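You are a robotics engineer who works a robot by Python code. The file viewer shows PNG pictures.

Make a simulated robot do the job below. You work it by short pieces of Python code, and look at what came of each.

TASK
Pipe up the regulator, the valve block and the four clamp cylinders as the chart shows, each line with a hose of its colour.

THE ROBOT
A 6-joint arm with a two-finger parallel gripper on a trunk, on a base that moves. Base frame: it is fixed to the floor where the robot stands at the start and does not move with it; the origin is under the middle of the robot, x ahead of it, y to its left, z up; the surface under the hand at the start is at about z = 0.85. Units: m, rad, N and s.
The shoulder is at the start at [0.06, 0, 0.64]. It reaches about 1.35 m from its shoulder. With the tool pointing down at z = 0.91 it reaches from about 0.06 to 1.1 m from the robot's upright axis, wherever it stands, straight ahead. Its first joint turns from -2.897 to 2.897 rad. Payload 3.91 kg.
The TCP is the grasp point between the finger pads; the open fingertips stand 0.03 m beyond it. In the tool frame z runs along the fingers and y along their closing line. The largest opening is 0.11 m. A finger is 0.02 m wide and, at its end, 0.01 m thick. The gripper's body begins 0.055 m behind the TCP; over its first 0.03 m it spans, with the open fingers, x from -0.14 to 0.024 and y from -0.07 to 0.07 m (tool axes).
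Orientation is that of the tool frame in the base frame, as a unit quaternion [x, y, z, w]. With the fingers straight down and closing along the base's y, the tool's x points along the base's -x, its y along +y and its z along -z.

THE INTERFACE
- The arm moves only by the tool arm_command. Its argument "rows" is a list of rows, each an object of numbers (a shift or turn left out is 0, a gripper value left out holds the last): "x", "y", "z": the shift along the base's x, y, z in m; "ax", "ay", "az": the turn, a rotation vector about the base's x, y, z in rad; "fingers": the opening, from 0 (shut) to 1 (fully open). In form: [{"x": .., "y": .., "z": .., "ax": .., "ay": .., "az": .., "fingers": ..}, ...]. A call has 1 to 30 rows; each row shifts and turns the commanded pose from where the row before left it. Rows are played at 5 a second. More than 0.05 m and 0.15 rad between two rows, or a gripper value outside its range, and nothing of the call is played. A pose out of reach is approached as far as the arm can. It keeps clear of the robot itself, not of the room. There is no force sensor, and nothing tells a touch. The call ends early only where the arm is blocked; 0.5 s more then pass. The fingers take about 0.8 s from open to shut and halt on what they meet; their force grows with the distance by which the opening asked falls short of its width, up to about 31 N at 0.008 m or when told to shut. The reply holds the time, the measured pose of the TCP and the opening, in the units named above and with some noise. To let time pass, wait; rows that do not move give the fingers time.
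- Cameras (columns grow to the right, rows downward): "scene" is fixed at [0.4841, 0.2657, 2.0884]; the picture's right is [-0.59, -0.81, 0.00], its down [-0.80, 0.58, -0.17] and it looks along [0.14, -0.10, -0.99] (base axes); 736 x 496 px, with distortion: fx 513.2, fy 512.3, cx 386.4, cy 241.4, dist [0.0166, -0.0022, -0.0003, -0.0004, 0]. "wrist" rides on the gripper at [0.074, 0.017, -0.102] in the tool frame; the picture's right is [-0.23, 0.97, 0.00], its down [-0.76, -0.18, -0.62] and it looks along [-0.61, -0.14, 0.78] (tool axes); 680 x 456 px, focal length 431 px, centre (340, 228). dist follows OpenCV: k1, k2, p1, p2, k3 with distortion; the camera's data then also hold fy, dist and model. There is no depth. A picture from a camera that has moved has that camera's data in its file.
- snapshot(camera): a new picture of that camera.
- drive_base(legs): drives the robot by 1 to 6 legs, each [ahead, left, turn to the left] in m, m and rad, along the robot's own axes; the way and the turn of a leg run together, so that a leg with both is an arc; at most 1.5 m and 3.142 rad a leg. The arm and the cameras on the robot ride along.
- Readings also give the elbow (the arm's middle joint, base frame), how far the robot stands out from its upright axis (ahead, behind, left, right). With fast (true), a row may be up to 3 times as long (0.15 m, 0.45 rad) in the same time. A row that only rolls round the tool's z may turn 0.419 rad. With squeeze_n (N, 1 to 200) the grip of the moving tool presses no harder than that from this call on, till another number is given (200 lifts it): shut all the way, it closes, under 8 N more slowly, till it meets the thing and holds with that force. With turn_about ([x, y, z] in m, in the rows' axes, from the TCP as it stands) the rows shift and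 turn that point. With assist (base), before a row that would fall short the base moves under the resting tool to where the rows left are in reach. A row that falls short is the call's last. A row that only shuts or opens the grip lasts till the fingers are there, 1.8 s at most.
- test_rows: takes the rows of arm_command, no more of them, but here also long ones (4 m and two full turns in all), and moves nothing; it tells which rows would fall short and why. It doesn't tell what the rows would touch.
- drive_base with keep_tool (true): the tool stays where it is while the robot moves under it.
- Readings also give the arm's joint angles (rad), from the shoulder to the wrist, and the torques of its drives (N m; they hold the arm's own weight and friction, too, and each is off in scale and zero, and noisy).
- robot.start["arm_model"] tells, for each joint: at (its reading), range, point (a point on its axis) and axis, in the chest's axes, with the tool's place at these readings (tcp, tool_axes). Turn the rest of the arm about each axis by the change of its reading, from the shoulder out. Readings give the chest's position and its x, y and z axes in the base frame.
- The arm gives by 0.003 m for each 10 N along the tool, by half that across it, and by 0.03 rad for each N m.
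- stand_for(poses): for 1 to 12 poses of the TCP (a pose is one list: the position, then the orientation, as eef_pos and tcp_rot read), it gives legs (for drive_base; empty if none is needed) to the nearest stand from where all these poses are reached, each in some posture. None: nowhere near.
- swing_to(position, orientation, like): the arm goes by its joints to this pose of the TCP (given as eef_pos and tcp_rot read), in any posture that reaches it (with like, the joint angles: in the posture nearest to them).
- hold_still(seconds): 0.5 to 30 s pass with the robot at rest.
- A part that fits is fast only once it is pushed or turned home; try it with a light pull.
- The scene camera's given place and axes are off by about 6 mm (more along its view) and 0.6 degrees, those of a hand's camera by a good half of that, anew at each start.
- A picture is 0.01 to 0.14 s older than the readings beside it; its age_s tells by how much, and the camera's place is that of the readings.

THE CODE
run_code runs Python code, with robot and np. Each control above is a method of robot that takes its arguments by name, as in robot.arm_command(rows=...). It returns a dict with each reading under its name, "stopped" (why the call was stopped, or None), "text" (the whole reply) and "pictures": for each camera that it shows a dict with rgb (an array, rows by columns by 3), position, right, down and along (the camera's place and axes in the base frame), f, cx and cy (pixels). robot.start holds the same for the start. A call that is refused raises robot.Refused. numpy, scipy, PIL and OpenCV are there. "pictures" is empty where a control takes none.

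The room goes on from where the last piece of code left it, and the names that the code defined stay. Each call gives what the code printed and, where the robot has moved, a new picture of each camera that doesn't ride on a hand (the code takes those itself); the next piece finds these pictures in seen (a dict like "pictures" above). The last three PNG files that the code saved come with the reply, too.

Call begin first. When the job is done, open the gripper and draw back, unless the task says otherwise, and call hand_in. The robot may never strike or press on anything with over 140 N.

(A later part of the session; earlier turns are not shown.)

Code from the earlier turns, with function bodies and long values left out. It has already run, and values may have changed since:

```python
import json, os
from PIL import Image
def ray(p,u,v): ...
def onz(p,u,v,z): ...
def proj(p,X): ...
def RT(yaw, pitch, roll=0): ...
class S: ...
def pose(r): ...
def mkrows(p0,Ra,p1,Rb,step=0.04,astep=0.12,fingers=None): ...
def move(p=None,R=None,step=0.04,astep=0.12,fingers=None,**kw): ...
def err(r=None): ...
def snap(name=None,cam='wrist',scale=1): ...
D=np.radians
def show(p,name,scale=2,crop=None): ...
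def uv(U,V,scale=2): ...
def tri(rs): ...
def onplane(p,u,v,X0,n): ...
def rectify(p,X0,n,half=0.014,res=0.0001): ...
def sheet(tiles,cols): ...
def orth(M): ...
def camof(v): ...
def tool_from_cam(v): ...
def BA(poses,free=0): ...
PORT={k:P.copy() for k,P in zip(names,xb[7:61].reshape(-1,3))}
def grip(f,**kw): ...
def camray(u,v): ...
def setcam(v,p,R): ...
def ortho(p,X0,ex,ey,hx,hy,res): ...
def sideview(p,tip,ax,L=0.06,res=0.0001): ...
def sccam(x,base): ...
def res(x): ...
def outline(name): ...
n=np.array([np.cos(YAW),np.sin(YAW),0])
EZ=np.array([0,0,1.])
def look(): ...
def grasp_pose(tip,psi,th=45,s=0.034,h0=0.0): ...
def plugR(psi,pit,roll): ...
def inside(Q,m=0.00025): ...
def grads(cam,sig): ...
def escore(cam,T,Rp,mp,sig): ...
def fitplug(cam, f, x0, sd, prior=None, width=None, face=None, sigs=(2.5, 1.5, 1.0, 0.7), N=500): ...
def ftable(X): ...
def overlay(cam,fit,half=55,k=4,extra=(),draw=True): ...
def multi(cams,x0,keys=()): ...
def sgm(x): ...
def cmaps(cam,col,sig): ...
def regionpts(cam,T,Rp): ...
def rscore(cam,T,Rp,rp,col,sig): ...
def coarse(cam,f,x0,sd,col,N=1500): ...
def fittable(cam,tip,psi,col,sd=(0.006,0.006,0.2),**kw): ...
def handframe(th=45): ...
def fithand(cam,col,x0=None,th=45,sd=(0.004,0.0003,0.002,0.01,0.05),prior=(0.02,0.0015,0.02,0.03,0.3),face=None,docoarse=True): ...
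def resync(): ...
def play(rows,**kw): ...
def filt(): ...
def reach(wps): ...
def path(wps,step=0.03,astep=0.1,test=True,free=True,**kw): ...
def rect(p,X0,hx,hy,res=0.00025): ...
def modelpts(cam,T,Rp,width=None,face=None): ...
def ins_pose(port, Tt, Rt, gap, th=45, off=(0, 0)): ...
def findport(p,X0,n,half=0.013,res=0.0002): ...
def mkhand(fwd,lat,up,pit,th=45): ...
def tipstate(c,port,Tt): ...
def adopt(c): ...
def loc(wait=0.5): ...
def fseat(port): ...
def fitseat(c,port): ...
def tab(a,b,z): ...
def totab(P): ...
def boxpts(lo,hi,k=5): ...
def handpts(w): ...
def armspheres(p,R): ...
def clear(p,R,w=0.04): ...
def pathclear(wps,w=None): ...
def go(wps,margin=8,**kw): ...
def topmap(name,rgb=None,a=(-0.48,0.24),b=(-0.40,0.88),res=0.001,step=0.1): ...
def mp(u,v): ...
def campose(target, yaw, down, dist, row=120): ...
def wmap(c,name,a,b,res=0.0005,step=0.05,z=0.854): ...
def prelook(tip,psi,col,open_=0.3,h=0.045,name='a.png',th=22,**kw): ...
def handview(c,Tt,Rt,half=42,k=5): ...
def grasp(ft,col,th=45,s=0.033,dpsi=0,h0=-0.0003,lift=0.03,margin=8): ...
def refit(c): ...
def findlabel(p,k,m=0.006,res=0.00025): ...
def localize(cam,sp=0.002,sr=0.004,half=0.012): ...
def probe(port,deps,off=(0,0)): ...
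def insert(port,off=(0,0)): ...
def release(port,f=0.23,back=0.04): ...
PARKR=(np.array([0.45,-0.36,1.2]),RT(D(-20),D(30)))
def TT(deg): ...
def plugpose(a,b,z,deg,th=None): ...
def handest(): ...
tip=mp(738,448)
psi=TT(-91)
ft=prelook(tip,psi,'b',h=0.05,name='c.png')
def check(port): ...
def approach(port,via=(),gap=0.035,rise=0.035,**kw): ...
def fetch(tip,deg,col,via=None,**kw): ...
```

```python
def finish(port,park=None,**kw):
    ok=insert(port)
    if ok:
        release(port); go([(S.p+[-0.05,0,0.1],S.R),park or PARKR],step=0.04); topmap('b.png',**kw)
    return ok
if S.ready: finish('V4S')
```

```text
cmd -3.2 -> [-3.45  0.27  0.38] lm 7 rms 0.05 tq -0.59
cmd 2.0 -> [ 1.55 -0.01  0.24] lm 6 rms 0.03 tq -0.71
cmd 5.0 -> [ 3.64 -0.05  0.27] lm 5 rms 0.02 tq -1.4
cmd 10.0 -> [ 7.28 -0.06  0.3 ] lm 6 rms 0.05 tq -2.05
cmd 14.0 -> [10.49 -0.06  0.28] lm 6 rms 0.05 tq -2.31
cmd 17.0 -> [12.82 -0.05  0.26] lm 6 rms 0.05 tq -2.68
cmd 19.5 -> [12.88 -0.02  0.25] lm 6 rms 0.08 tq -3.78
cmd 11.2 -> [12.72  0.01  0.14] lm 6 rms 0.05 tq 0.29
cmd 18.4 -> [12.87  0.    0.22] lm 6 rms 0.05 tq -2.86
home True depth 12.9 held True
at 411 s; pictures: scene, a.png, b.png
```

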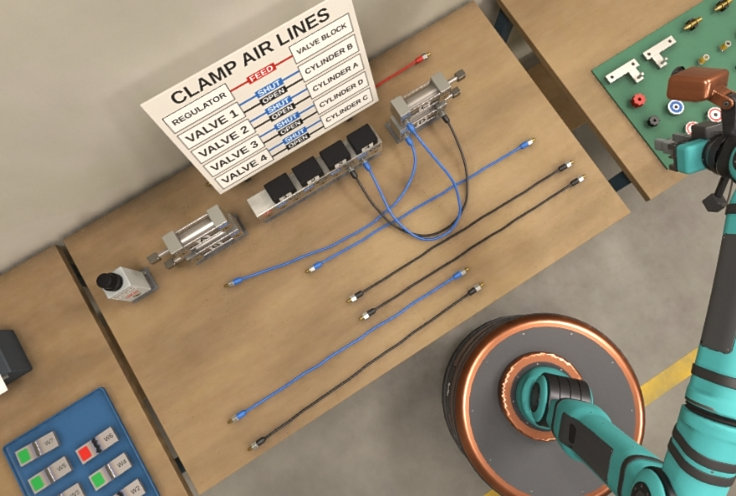

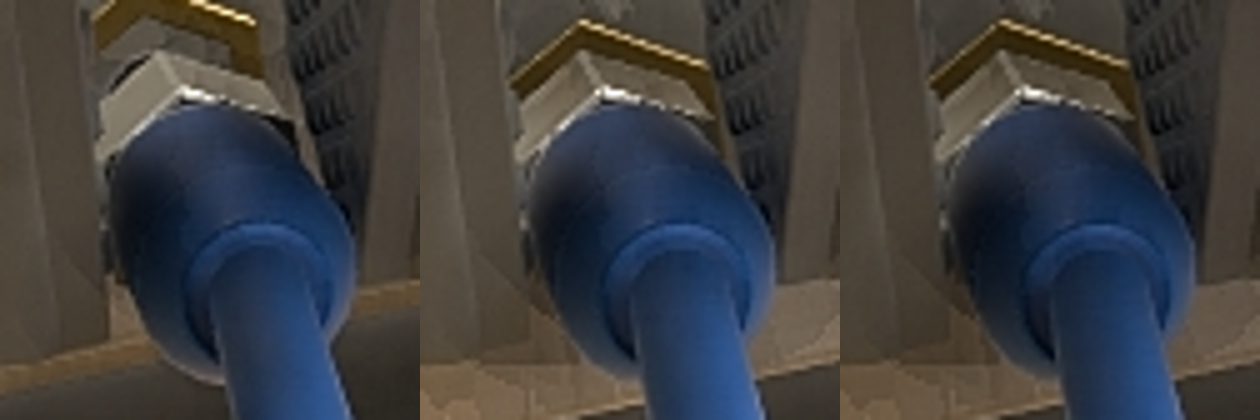

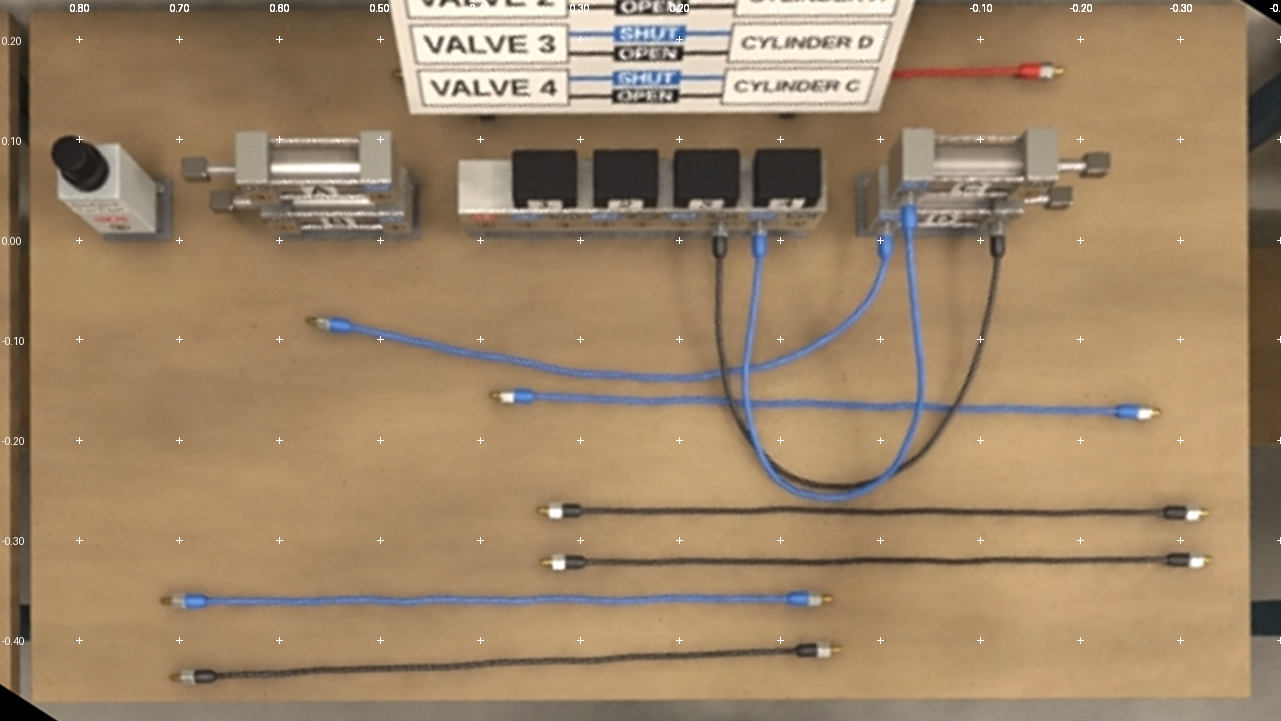

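```python
h=fetch(mp(1210,514),-92,'k')
c=approach('CO',via=[plugpose(-0.26,-0.29,0.95,-85),plugpose(-0.17,-0.19,1.02,-40),plugpose(-0.11,-0.11,1.02,-5)],rise=0.02)
```

```text
prelook: score 2.80 colour 1.66 tip(a,b) [-0.2745 -0.3246] psi(table) -90.2 roll 27 shift [-0.1351  5.4284] 0
torque change [ 0.17 -0.42 -0.35 -0.48  0.06  0.1  -0.08]
width 0.0149 0.0149
score 2.40  s30 fwd 3.6 lat -0.0 up 7.1 | yaw -0.1 pitch 0.6 roll -27 | tip [33.6 -0.1  7.4]
score 2.16  s30 fwd 3.1 lat 0.0 up 7.8 | yaw -0.2 pitch 2.1 roll 0 | tip [33.1 -0.1  8.9]
6 lm rms 0.08 [-1.0232  0.8198  0.5753 -1.478  -2.814   0.5233]
score 2.37  s30 fwd 2.9 lat -0.1 up 7.0 | yaw -0.4 pitch 0.9 roll 33 | tip [32.9 -0.3  7.5] 0.0149
hand 2 (array([33.2725, -0.2167,  7.4809]), np.float64(0.7632685847009075))
at 430 s; pictures: scene, b.png, c.png
```

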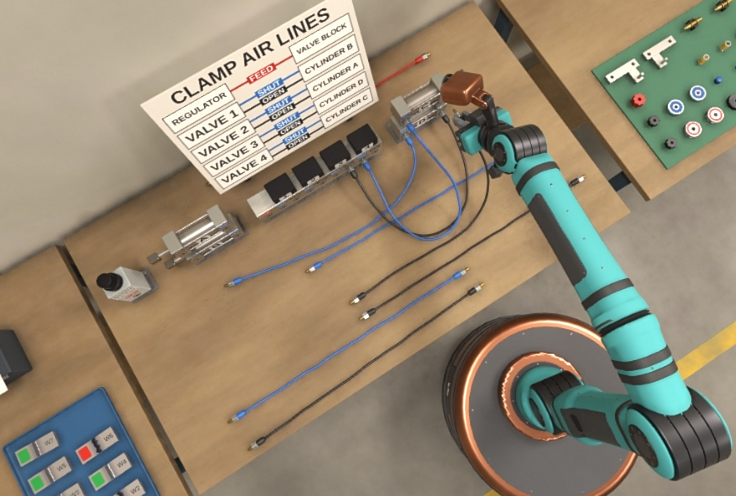

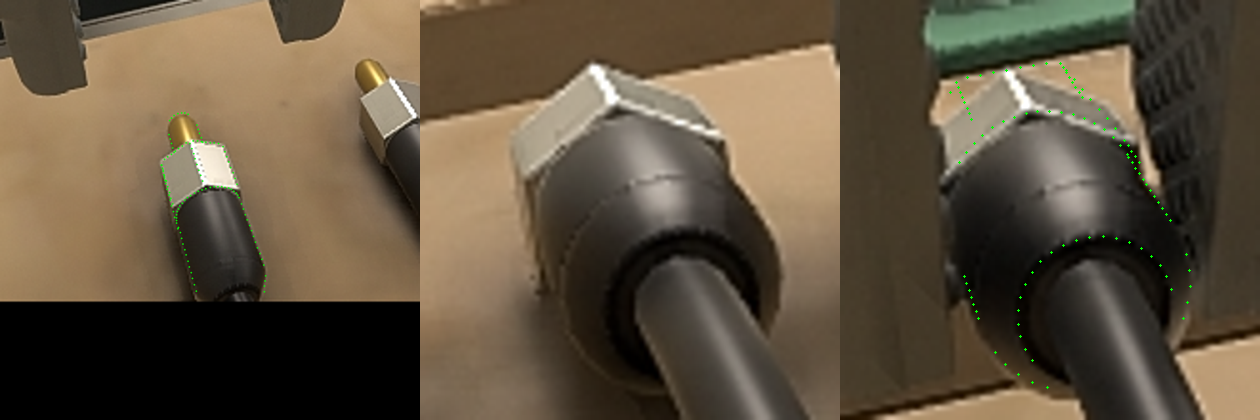

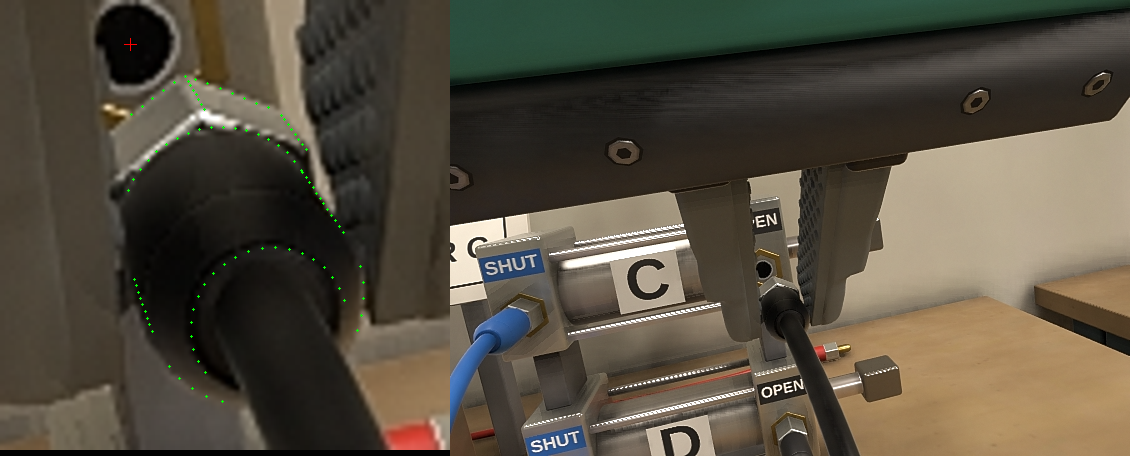

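```python
if S.ready: finish('CO')
```

```text
cmd -3.2 -> [-3.27  0.8   0.15] lm 3 rms 0.08 tq -0.64
cmd 2.0 -> [2.2  0.33 0.31] lm 3 rms 0.08 tq -0.77
cmd 5.0 -> [3.76 0.31 0.31] lm 3 rms 0.06 tq -1.19
cmd 10.0 -> [7.4  0.28 0.36] lm 3 rms 0.07 tq -1.89
cmd 14.0 -> [11.39  0.24  0.37] lm 2 rms 0.02 tq -2.44
cmd 17.0 -> [13.23  0.22  0.36] lm 2 rms 0.02 tq -2.9
cmd 19.5 -> [13.32  0.19  0.39] lm 2 rms 0.02 tq -3.91
cmd 11.6 -> [13.11  0.16  0.22] lm 2 rms 0.01 tq 0.41
cmd 18.8 -> [13.3   0.17  0.36] lm 2 rms 0.02 tq -3.29
home True depth 13.3 held True
at 453 s; pictures: scene, a.png, b.png
```

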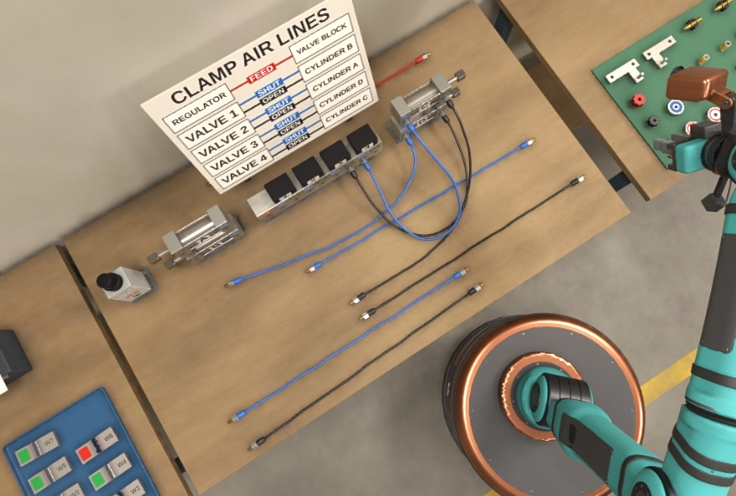

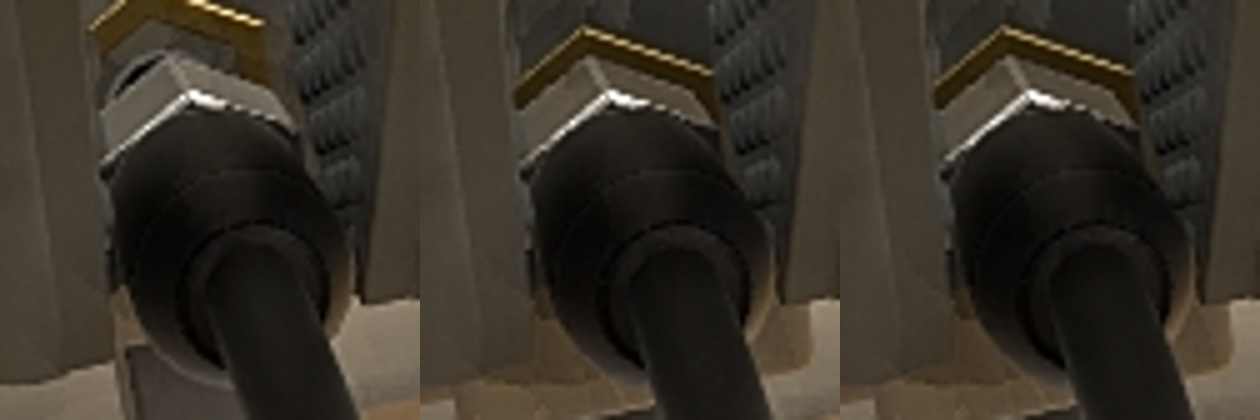

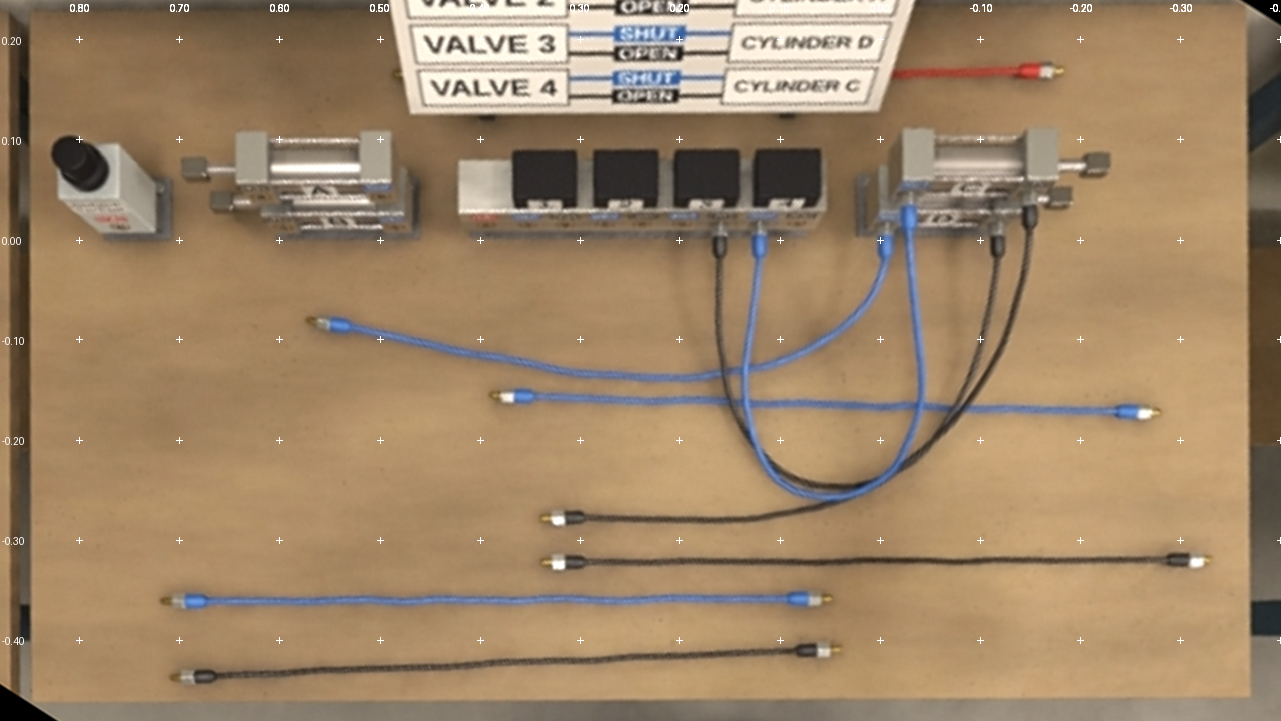

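```python
h=fetch(mp(540,518),90,'k',via=[(np.array([0.55,0.0,1.2]),RT(0,D(22)))])
c=approach('V4O',via=[plugpose(-0.31,0.25,0.91,85),plugpose(-0.24,0.22,1.01,55),plugpose(-0.12,0.12,1.01,10)])
```

```text
prelook: score 2.75 colour 1.92 tip(a,b) [-0.2776  0.3433] psi(table) 91.0 roll 26 shift [0.6805 3.2206] 0
torque change [ 0.27 -0.22 -0.14 -0.22  0.14  0.07 -0.07]
width 0.0147 0.0147
score 1.58  s30 fwd 3.6 lat -0.1 up 7.2 | yaw 0.1 pitch 0.4 roll 37 | tip [33.6 -0.   7.4]
score 1.90  s30 fwd 3.1 lat 0.1 up 7.4 | yaw -0.0 pitch 2.4 roll 37 | tip [33.1  0.1  8.7]
7 lm rms 0.05 [ 0.7245 -1.0892 -0.1573 -3.0464  1.0327 -3.1824]
score 2.09  s30 fwd 1.5 lat 0.0 up 7.1 | yaw -0.1 pitch 0.3 roll 88 | tip [31.5 -0.   7.3] 0.0147
hand 1 (array([31.5005, -0.0462,  7.2998]), np.float64(0.29230723299703404))
at 475 s; pictures: scene, b.png, c.png
```

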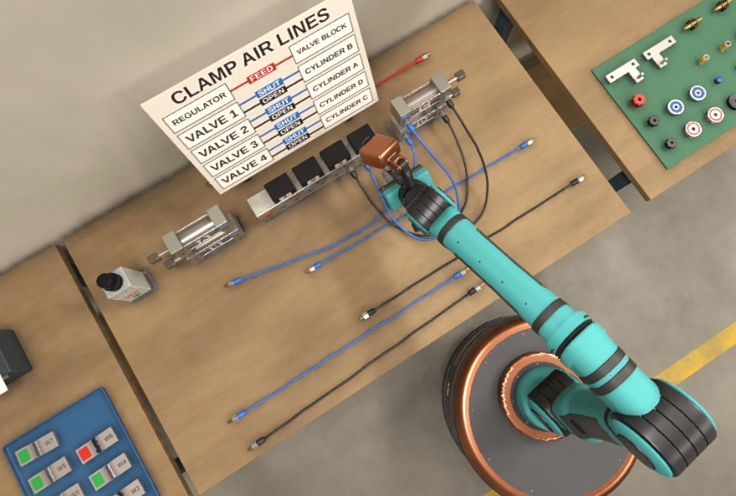

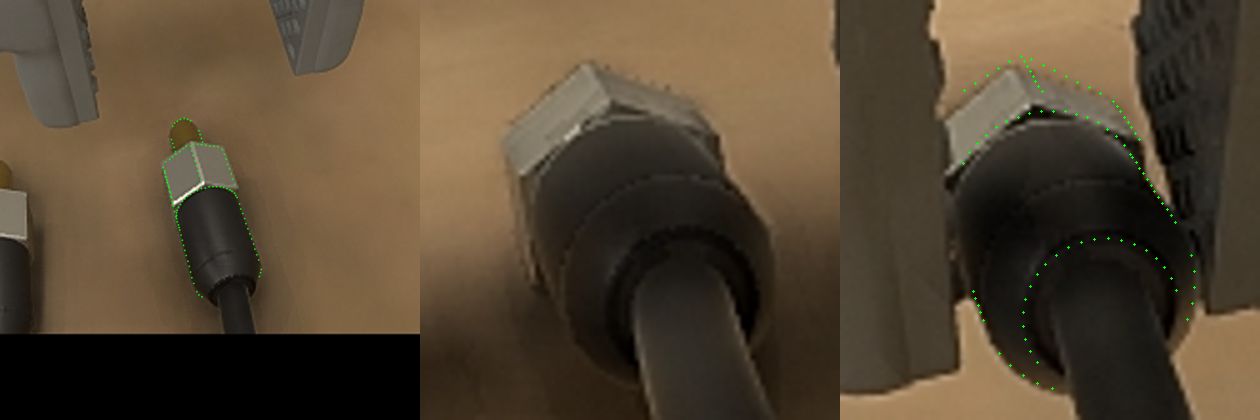

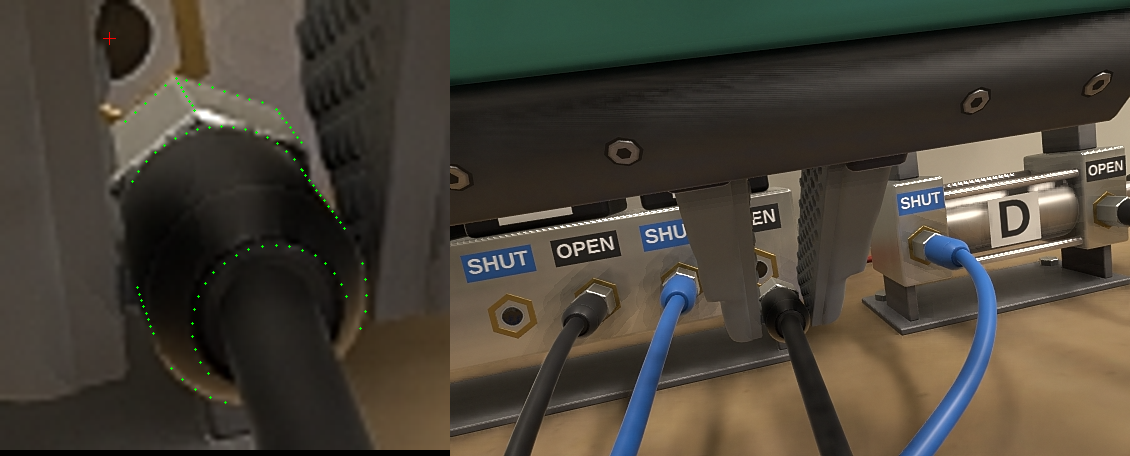

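```python
S.Tt,S.Rt=mkhand(31.8,0,6.9,0.3)
finish('V4O')
```

```text
cmd -3.2 -> [-3.47 -0.1  -0.42] lm 7 rms 0.06 tq -0.62
cmd 2.0 -> [ 1.37  0.02 -0.26] lm 7 rms 0.05 tq -0.74
cmd 5.0 -> [ 3.08  0.01 -0.27] lm 7 rms 0.07 tq -1.13
cmd 10.0 -> [ 6.87 -0.   -0.22] lm 5 rms 0.07 tq -1.94
cmd 14.0 -> [ 8.61  0.   -0.16] lm 5 rms 0.09 tq -3.23
cmd 17.0 -> [12.66  0.05 -0.16] lm 5 rms 0.09 tq -3.19
cmd 19.5 -> [12.75  0.07 -0.15] lm 5 rms 0.11 tq -4.19
cmd 11.1 -> [12.31  0.07 -0.26] lm 5 rms 0.08 tq 0.21
cmd 18.3 -> [12.71  0.08 -0.17] lm 5 rms 0.10 tq -3.37
home True depth 12.8 held True
at 502 s; pictures: scene, a.png, b.png
```

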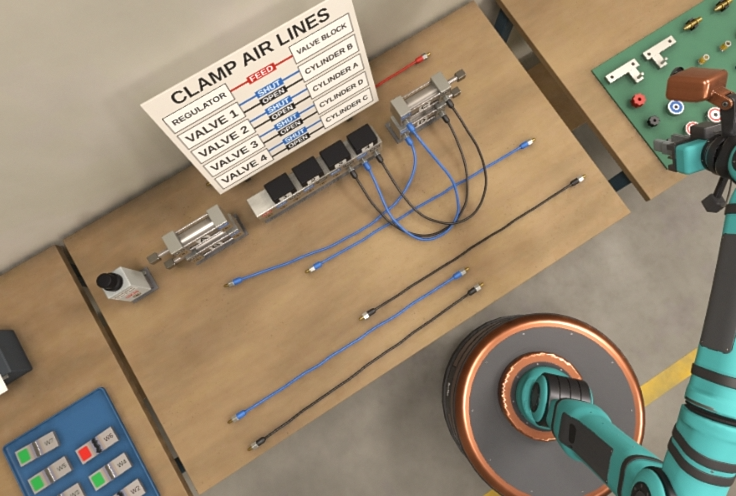

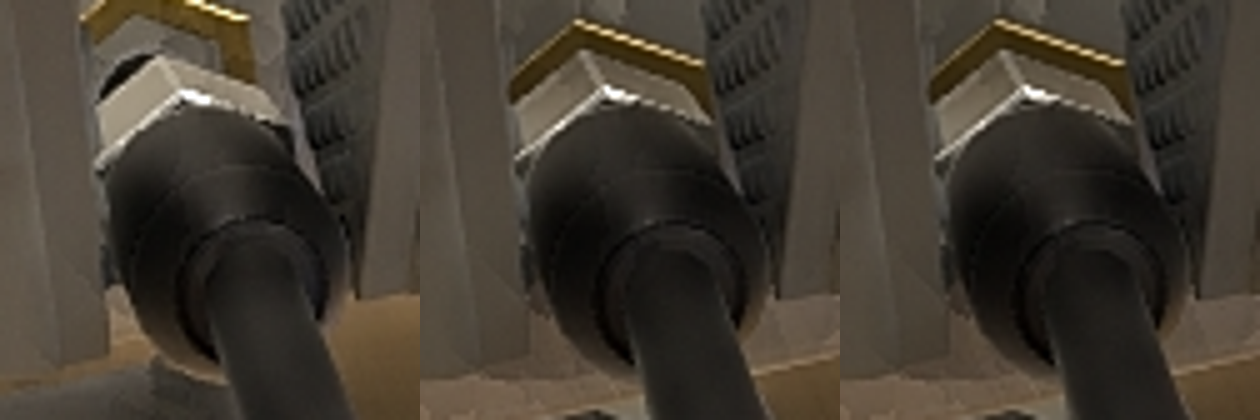

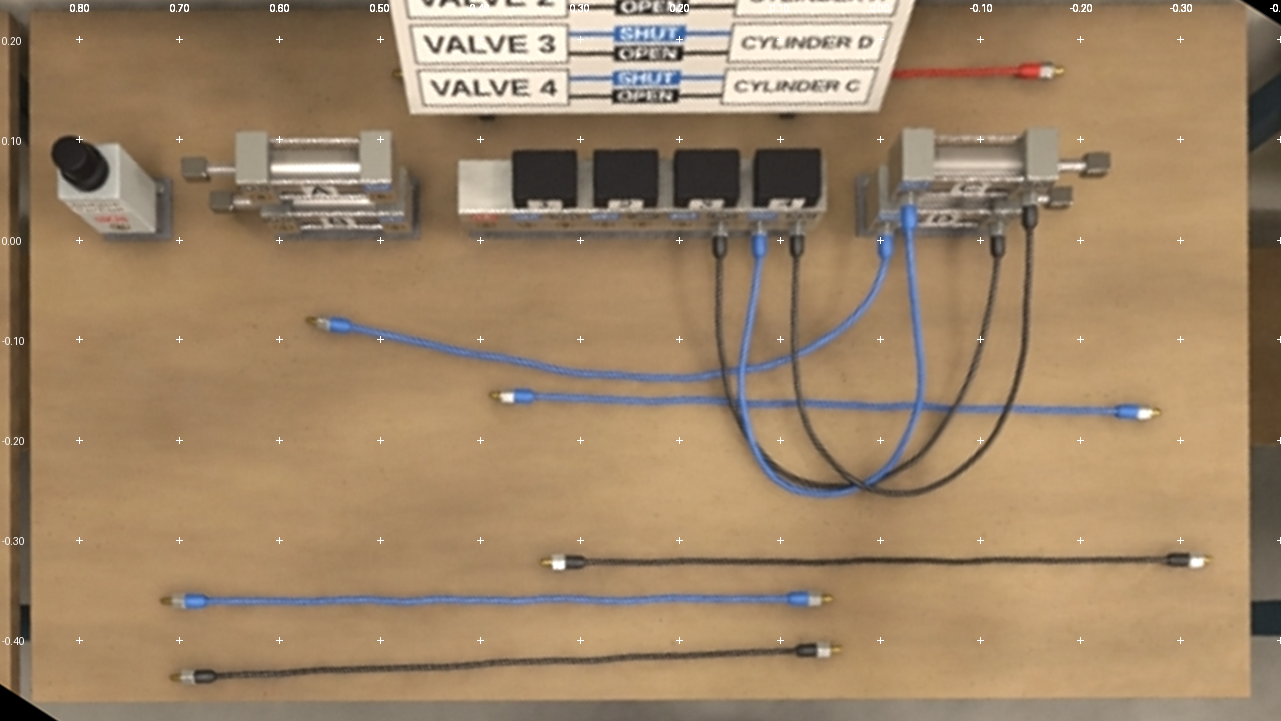

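```python
h=fetch(mp(306,320),77,'b',via=[(np.array([0.6,0.1,1.2]),RT(0,D(22)))])
c=approach('V3S',via=[plugpose(-0.10,0.52,0.93,70),plugpose(-0.10,0.36,0.97,35),plugpose(-0.10,0.23,0.96,5)])
```

```text
prelook: score 2.23 colour 2.21 tip(a,b) [-0.079   0.5736] psi(table) 80.0 roll 25 shift [ 1.0102 -0.5133] 2
torque change [ 0.77  2.86 -0.05  2.09 -0.24  0.04  0.02]
width 0.0149 0.0149
score 1.30  s30 fwd 3.0 lat -0.1 up 7.3 | yaw -0.2 pitch -0.1 roll 27 | tip [33.  -0.2  7.3]
score 1.60  s30 fwd 3.2 lat -0.1 up 7.1 | yaw -0.2 pitch 0.6 roll 33 | tip [33.2 -0.2  7.3]
9 lm rms 0.07 [-2.5251  1.3284 -1.1452 -1.4857  2.1504  2.6398]
score 2.00  s30 fwd 2.3 lat 0.1 up 7.2 | yaw -0.2 pitch 0.5 roll 28 | tip [32.3 -0.   7.5] 0.0149
hand 3 (array([32.7918, -0.0821,  7.4146]), np.float64(0.5126467723230864))
at 525 s; pictures: scene, b.png, c.png
```

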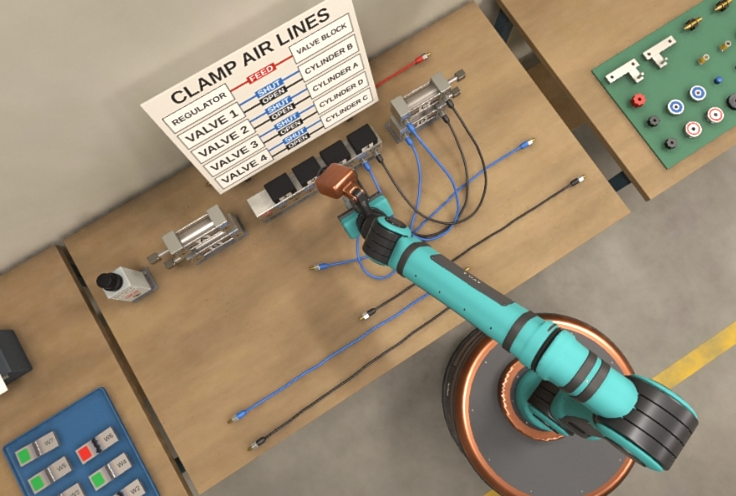

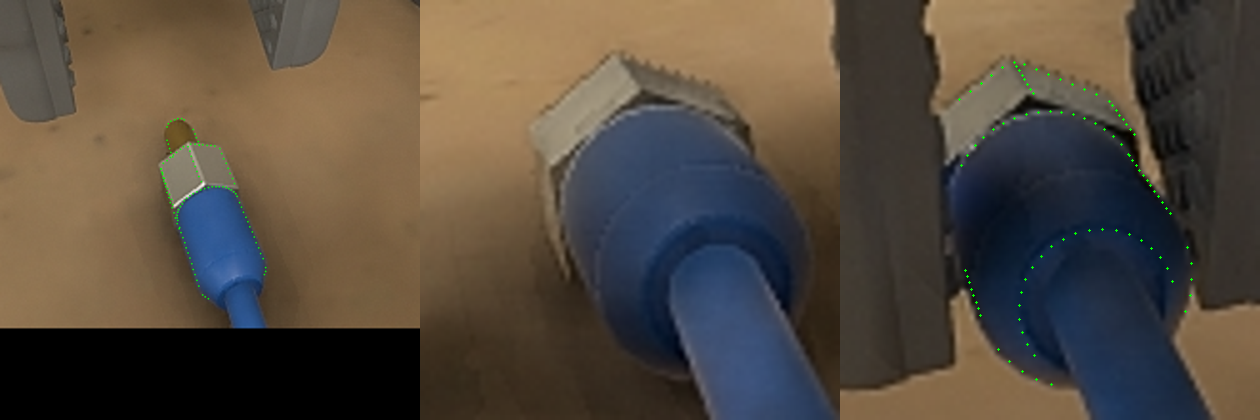

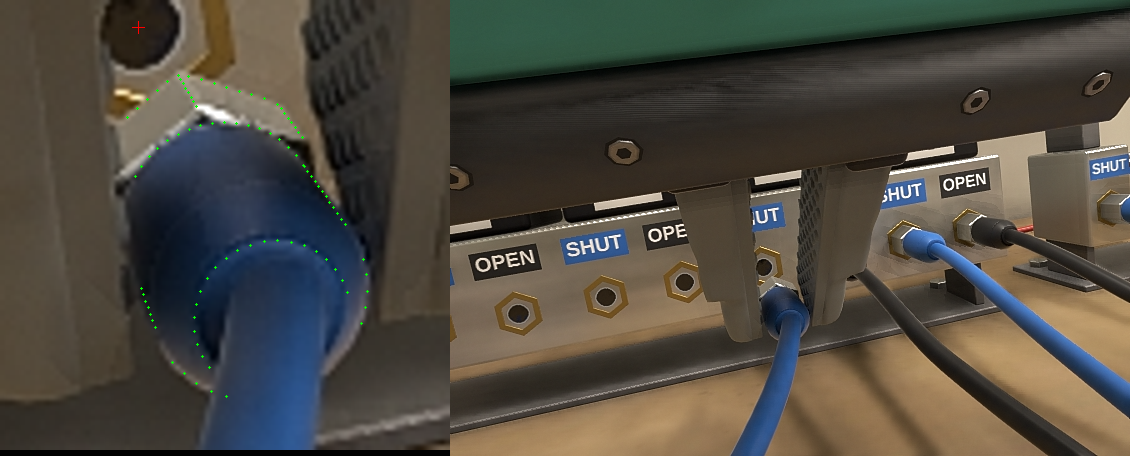

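```python
show(c,'a.png',3,crop=(280,180,680,456))
go([(S.p+EZ*0.03-n*0.01,S.R)],step=0.01); c5=loc(); show(c5,'b.png',3,crop=(280,180,680,456))
```

```text
at 526 s; pictures: scene, a.png, b.png
```

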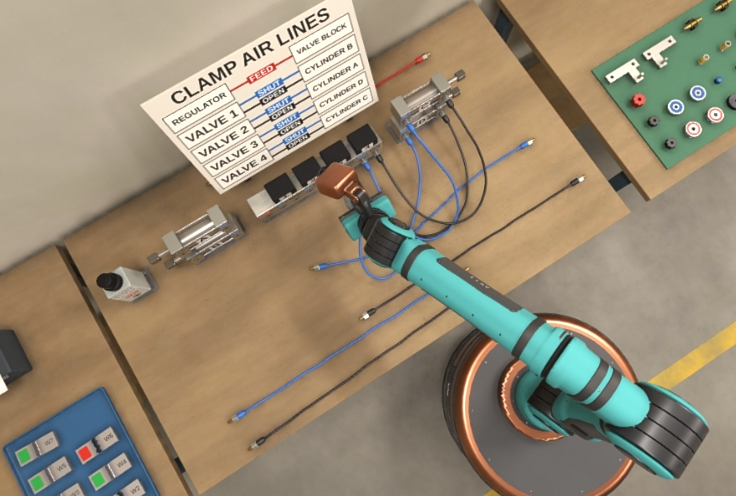

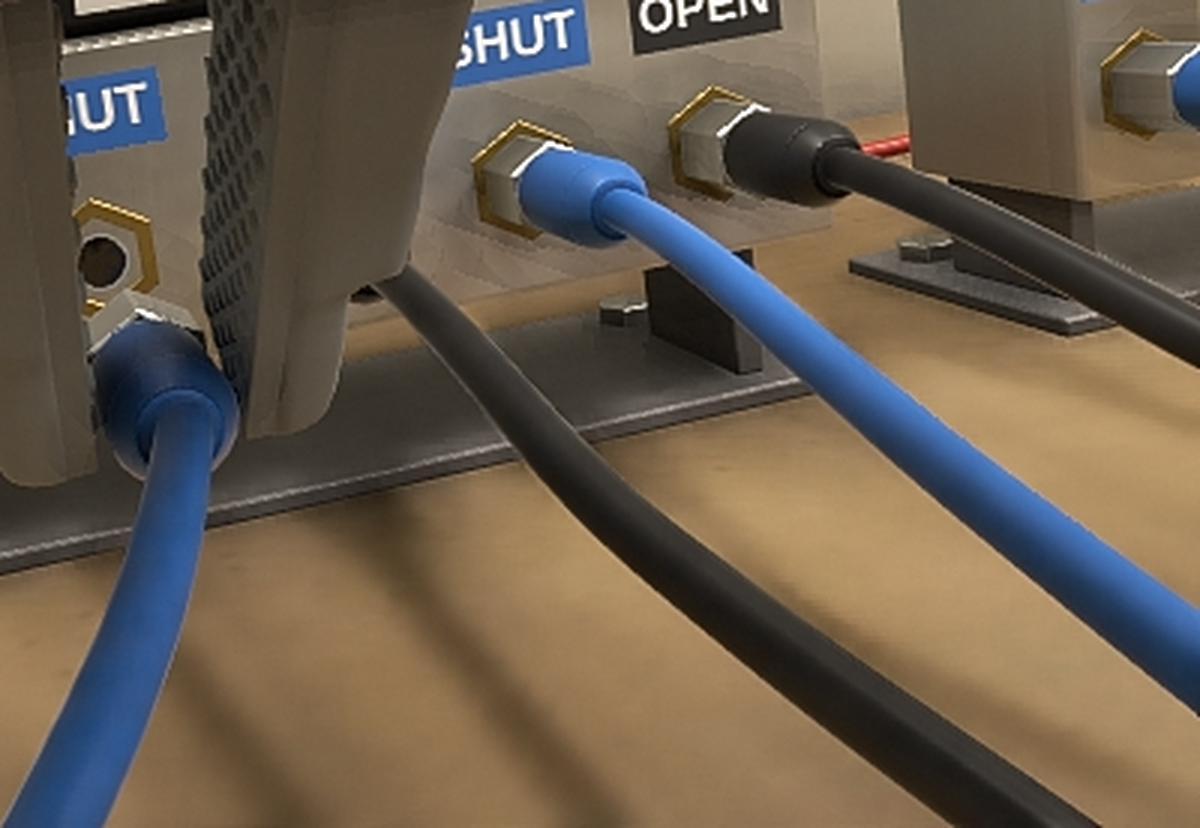

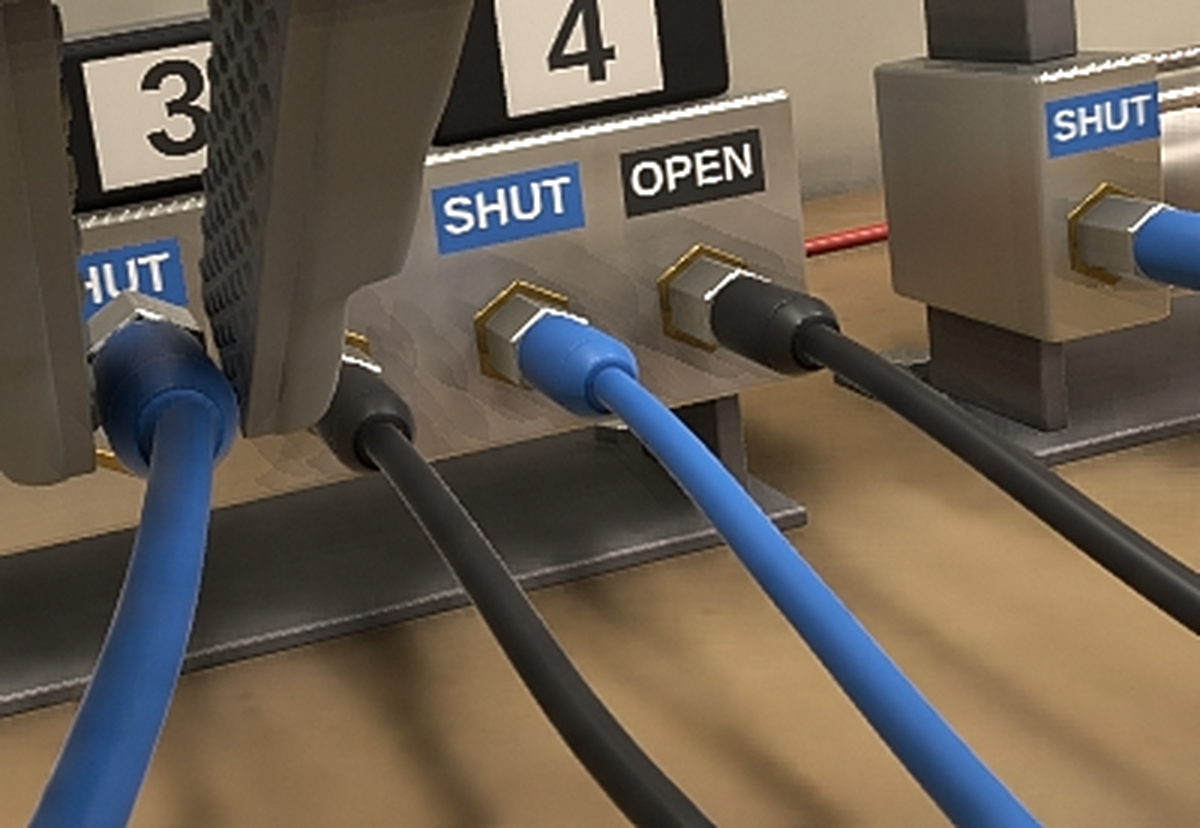

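```python
go([ins_pose('V3S',S.Tt,S.Rt,0.035,S.th)],step=0.01); c=check('V3S'); os.remove('c.png')
if S.ready: finish('V3S')
```

```text
8 lm rms 0.05 [ 0.1964  0.3735  0.4743 -1.6549  1.3057  3.1958]
score 2.02  s30 fwd 2.5 lat 0.1 up 7.3 | yaw -0.1 pitch 0.7 roll 35 | tip [32.5  0.   7.7] 0.0149
hand 4 (array([32.6788, -0.0473,  7.4948]), np.float64(0.5911632075635277))
cmd -3.2 -> [-3.58 -0.27  0.38] lm 9 rms 0.06 tq -0.45
cmd 2.0 -> [ 1.28 -0.1   0.38] lm 9 rms 0.10 tq -0.29
cmd 5.0 -> [ 3.28 -0.08  0.4 ] lm 7 rms 0.04 tq -0.94
cmd 10.0 -> [ 7.11 -0.04  0.43] lm 7 rms 0.05 tq -1.98
cmd 14.0 -> [10.91 -0.05  0.4 ] lm 7 rms 0.05 tq -1.89
cmd 17.0 -> [12.35 -0.04  0.38] lm 7 rms 0.06 tq -2.45
cmd 19.5 -> [12.41 -0.04  0.39] lm 7 rms 0.08 tq -3.21
cmd 10.7 -> [12.18 -0.06  0.3 ] lm 7 rms 0.05 tq 0.37
cmd 17.9 -> [12.36 -0.03  0.33] lm 7 rms 0.04 tq -2.02
home True depth 12.4 held True
at 554 s; pictures: scene, a.png, b.png
```

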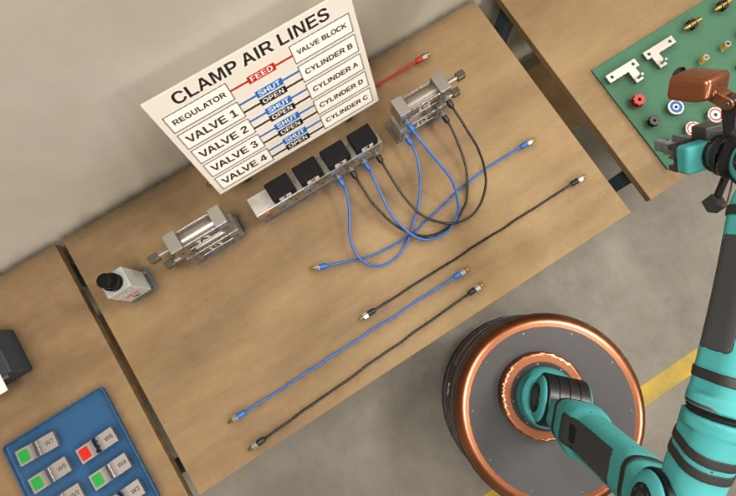

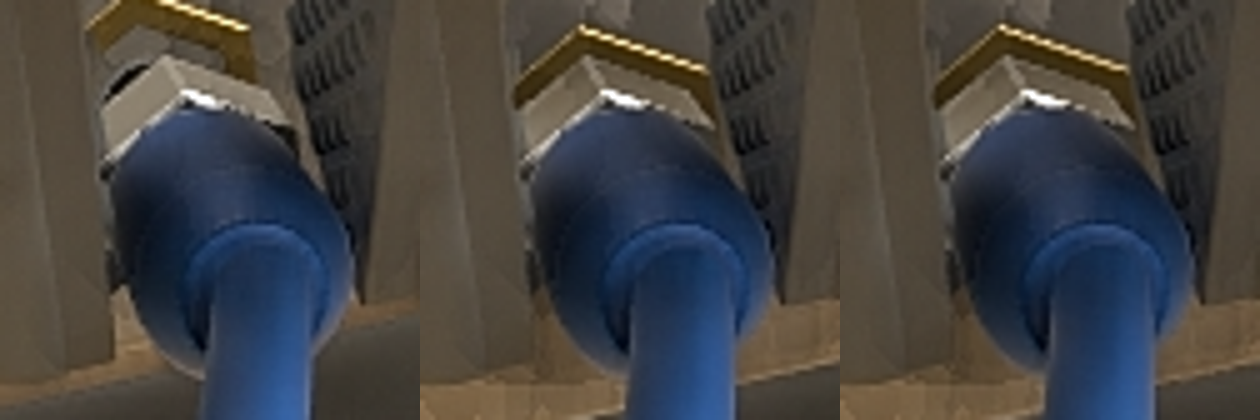

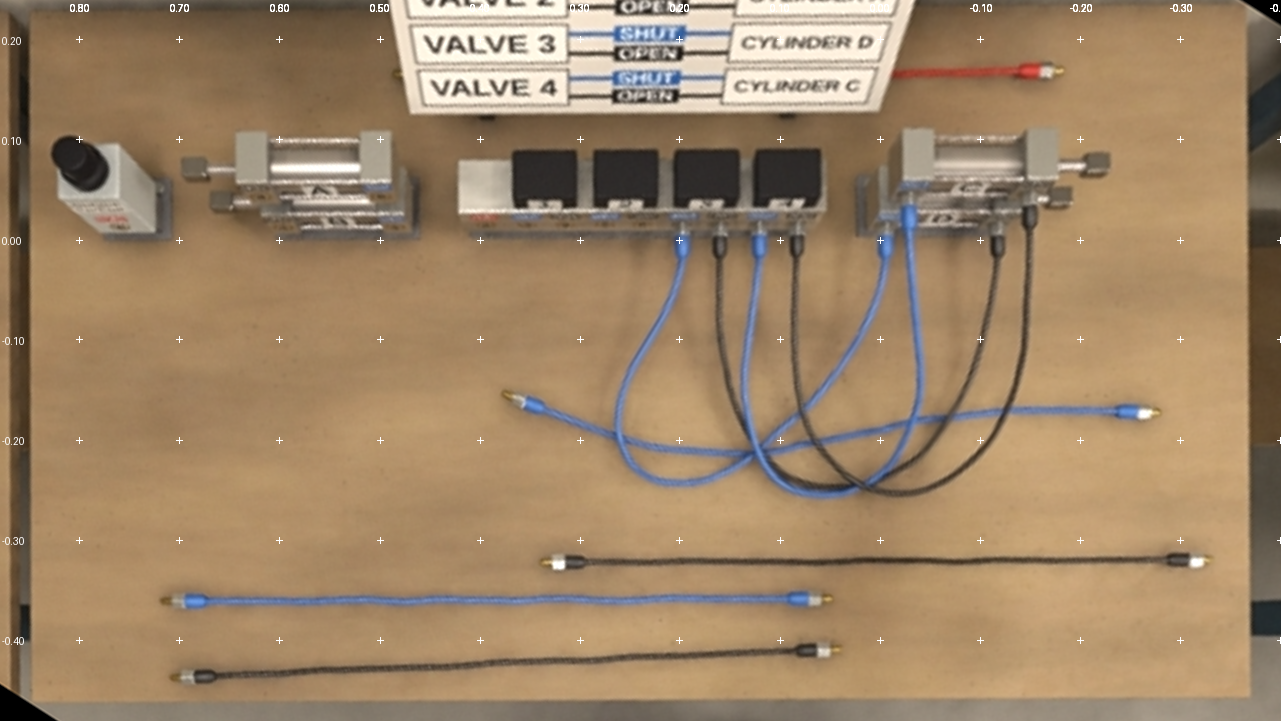

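```python
h=fetch(mp(502,393),70,'b',via=[(np.array([0.55,0.05,1.2]),RT(0,D(22)))])
maps=[]
def minimap(b=(-0.36,0.95),a=(-0.36,0.04),res=0.0012):
    topmap('m.png',a=a,b=b,res=res); im=np.array(Image.open('m.png')); os.remove('m.png'); return im
go([plugpose(-0.13,0.43,0.872,75),plugpose(-0.12,0.60,0.872,88)],step=0.015); maps.append(minimap())
go([plugpose(-0.12,0.74,0.875,90)],step=0.015); maps.append(minimap())
sheet(maps,1).save('a.png')
```

```text
prelook: score 2.26 colour 2.17 tip(a,b) [-0.1522  0.3779] psi(table) 68.1 roll 26 shift [ 0.7619 -0.1323] 3
torque change [ 0.72  2.07  0.52  0.98 -0.37 -0.01 -0.02]
width 0.0149 0.0149
score 1.38  s30 fwd 2.5 lat 0.2 up 7.9 | yaw -0.2 pitch -0.0 roll 33 | tip [32.5  0.1  7.8]
score 1.71  s30 fwd 2.8 lat 0.2 up 7.7 | yaw -0.1 pitch 1.1 roll 36 | tip [32.8  0.1  8.2]
at 577 s; pictures: scene, b.png, a.png
```

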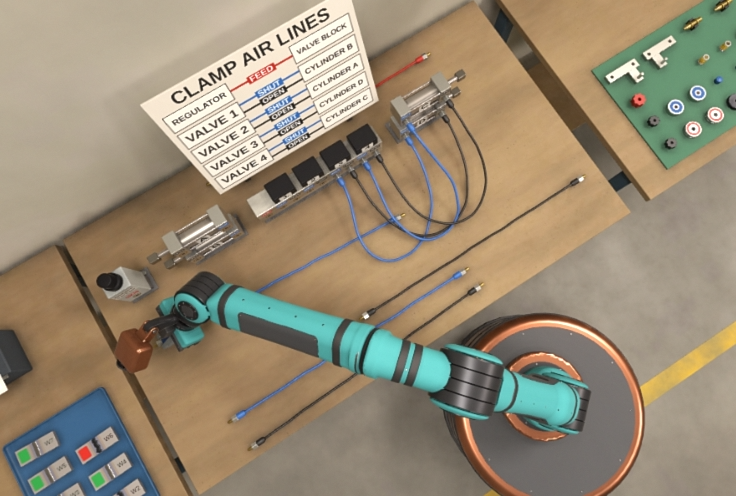

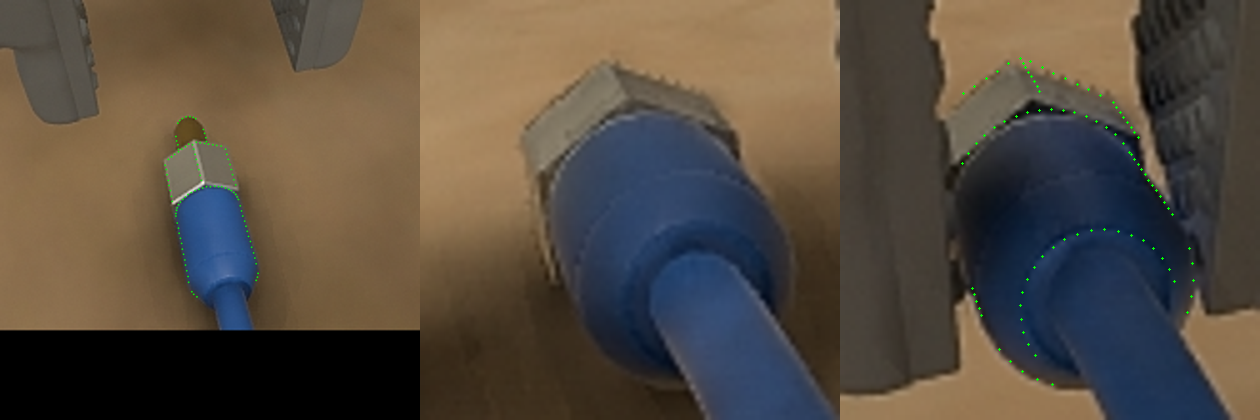

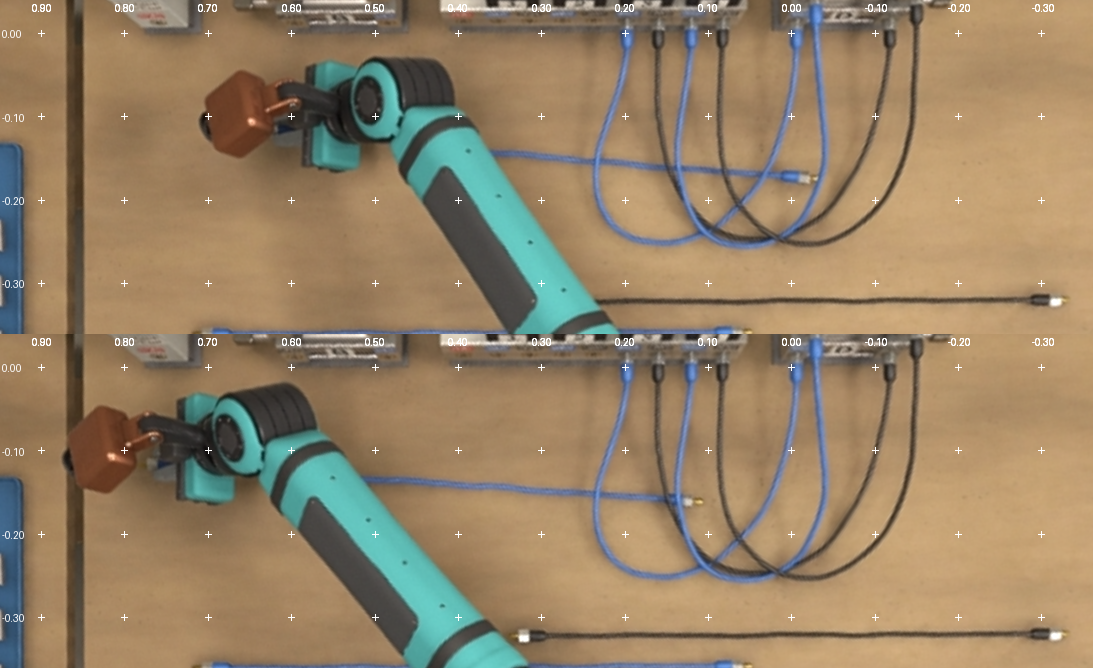

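```python
maps=[]
go([plugpose(-0.13,0.81,0.93,90),plugpose(-0.15,0.89,0.98,92)],step=0.015); maps.append(minimap())
go([plugpose(-0.19,0.82,0.93,105),plugpose(-0.215,0.785,0.875,115)],step=0.015); maps.append(minimap())
sheet(maps,1).save('a.png')
```

```text
at 584 s; pictures: scene, a.png
```

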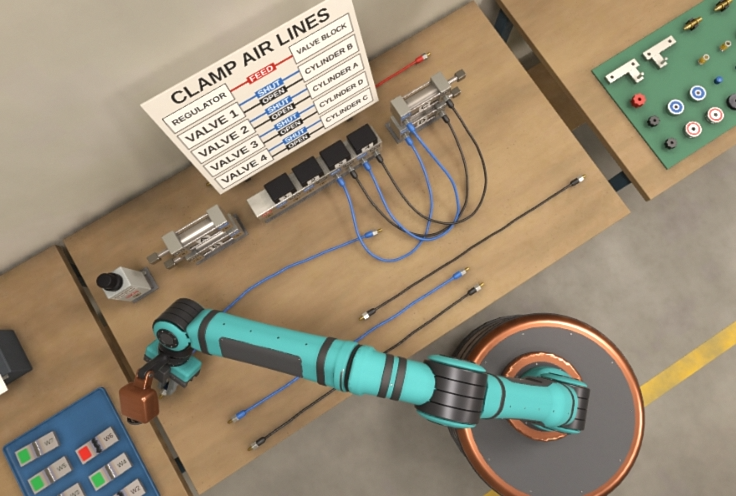

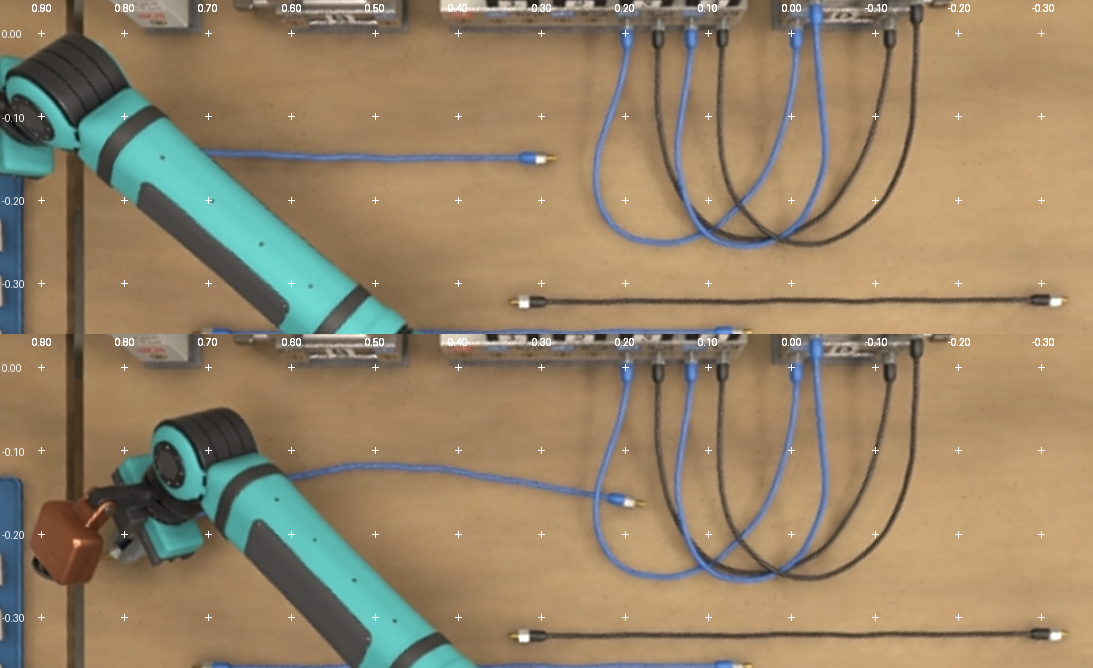

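```python
maps=[]
wps=[plugpose(-0.24,0.82,0.95,100),plugpose(-0.30,0.88,1.06,95)]
go(wps,step=0.015); maps.append(minimap(a=(-0.46,0.04)))
go([plugpose(-0.24,0.88,1.05,15)],step=0.015,astep=0.08); maps.append(minimap(a=(-0.46,0.04)))
sheet(maps,1).save('a.png')
```

```text
at 592 s; pictures: scene, a.png
```

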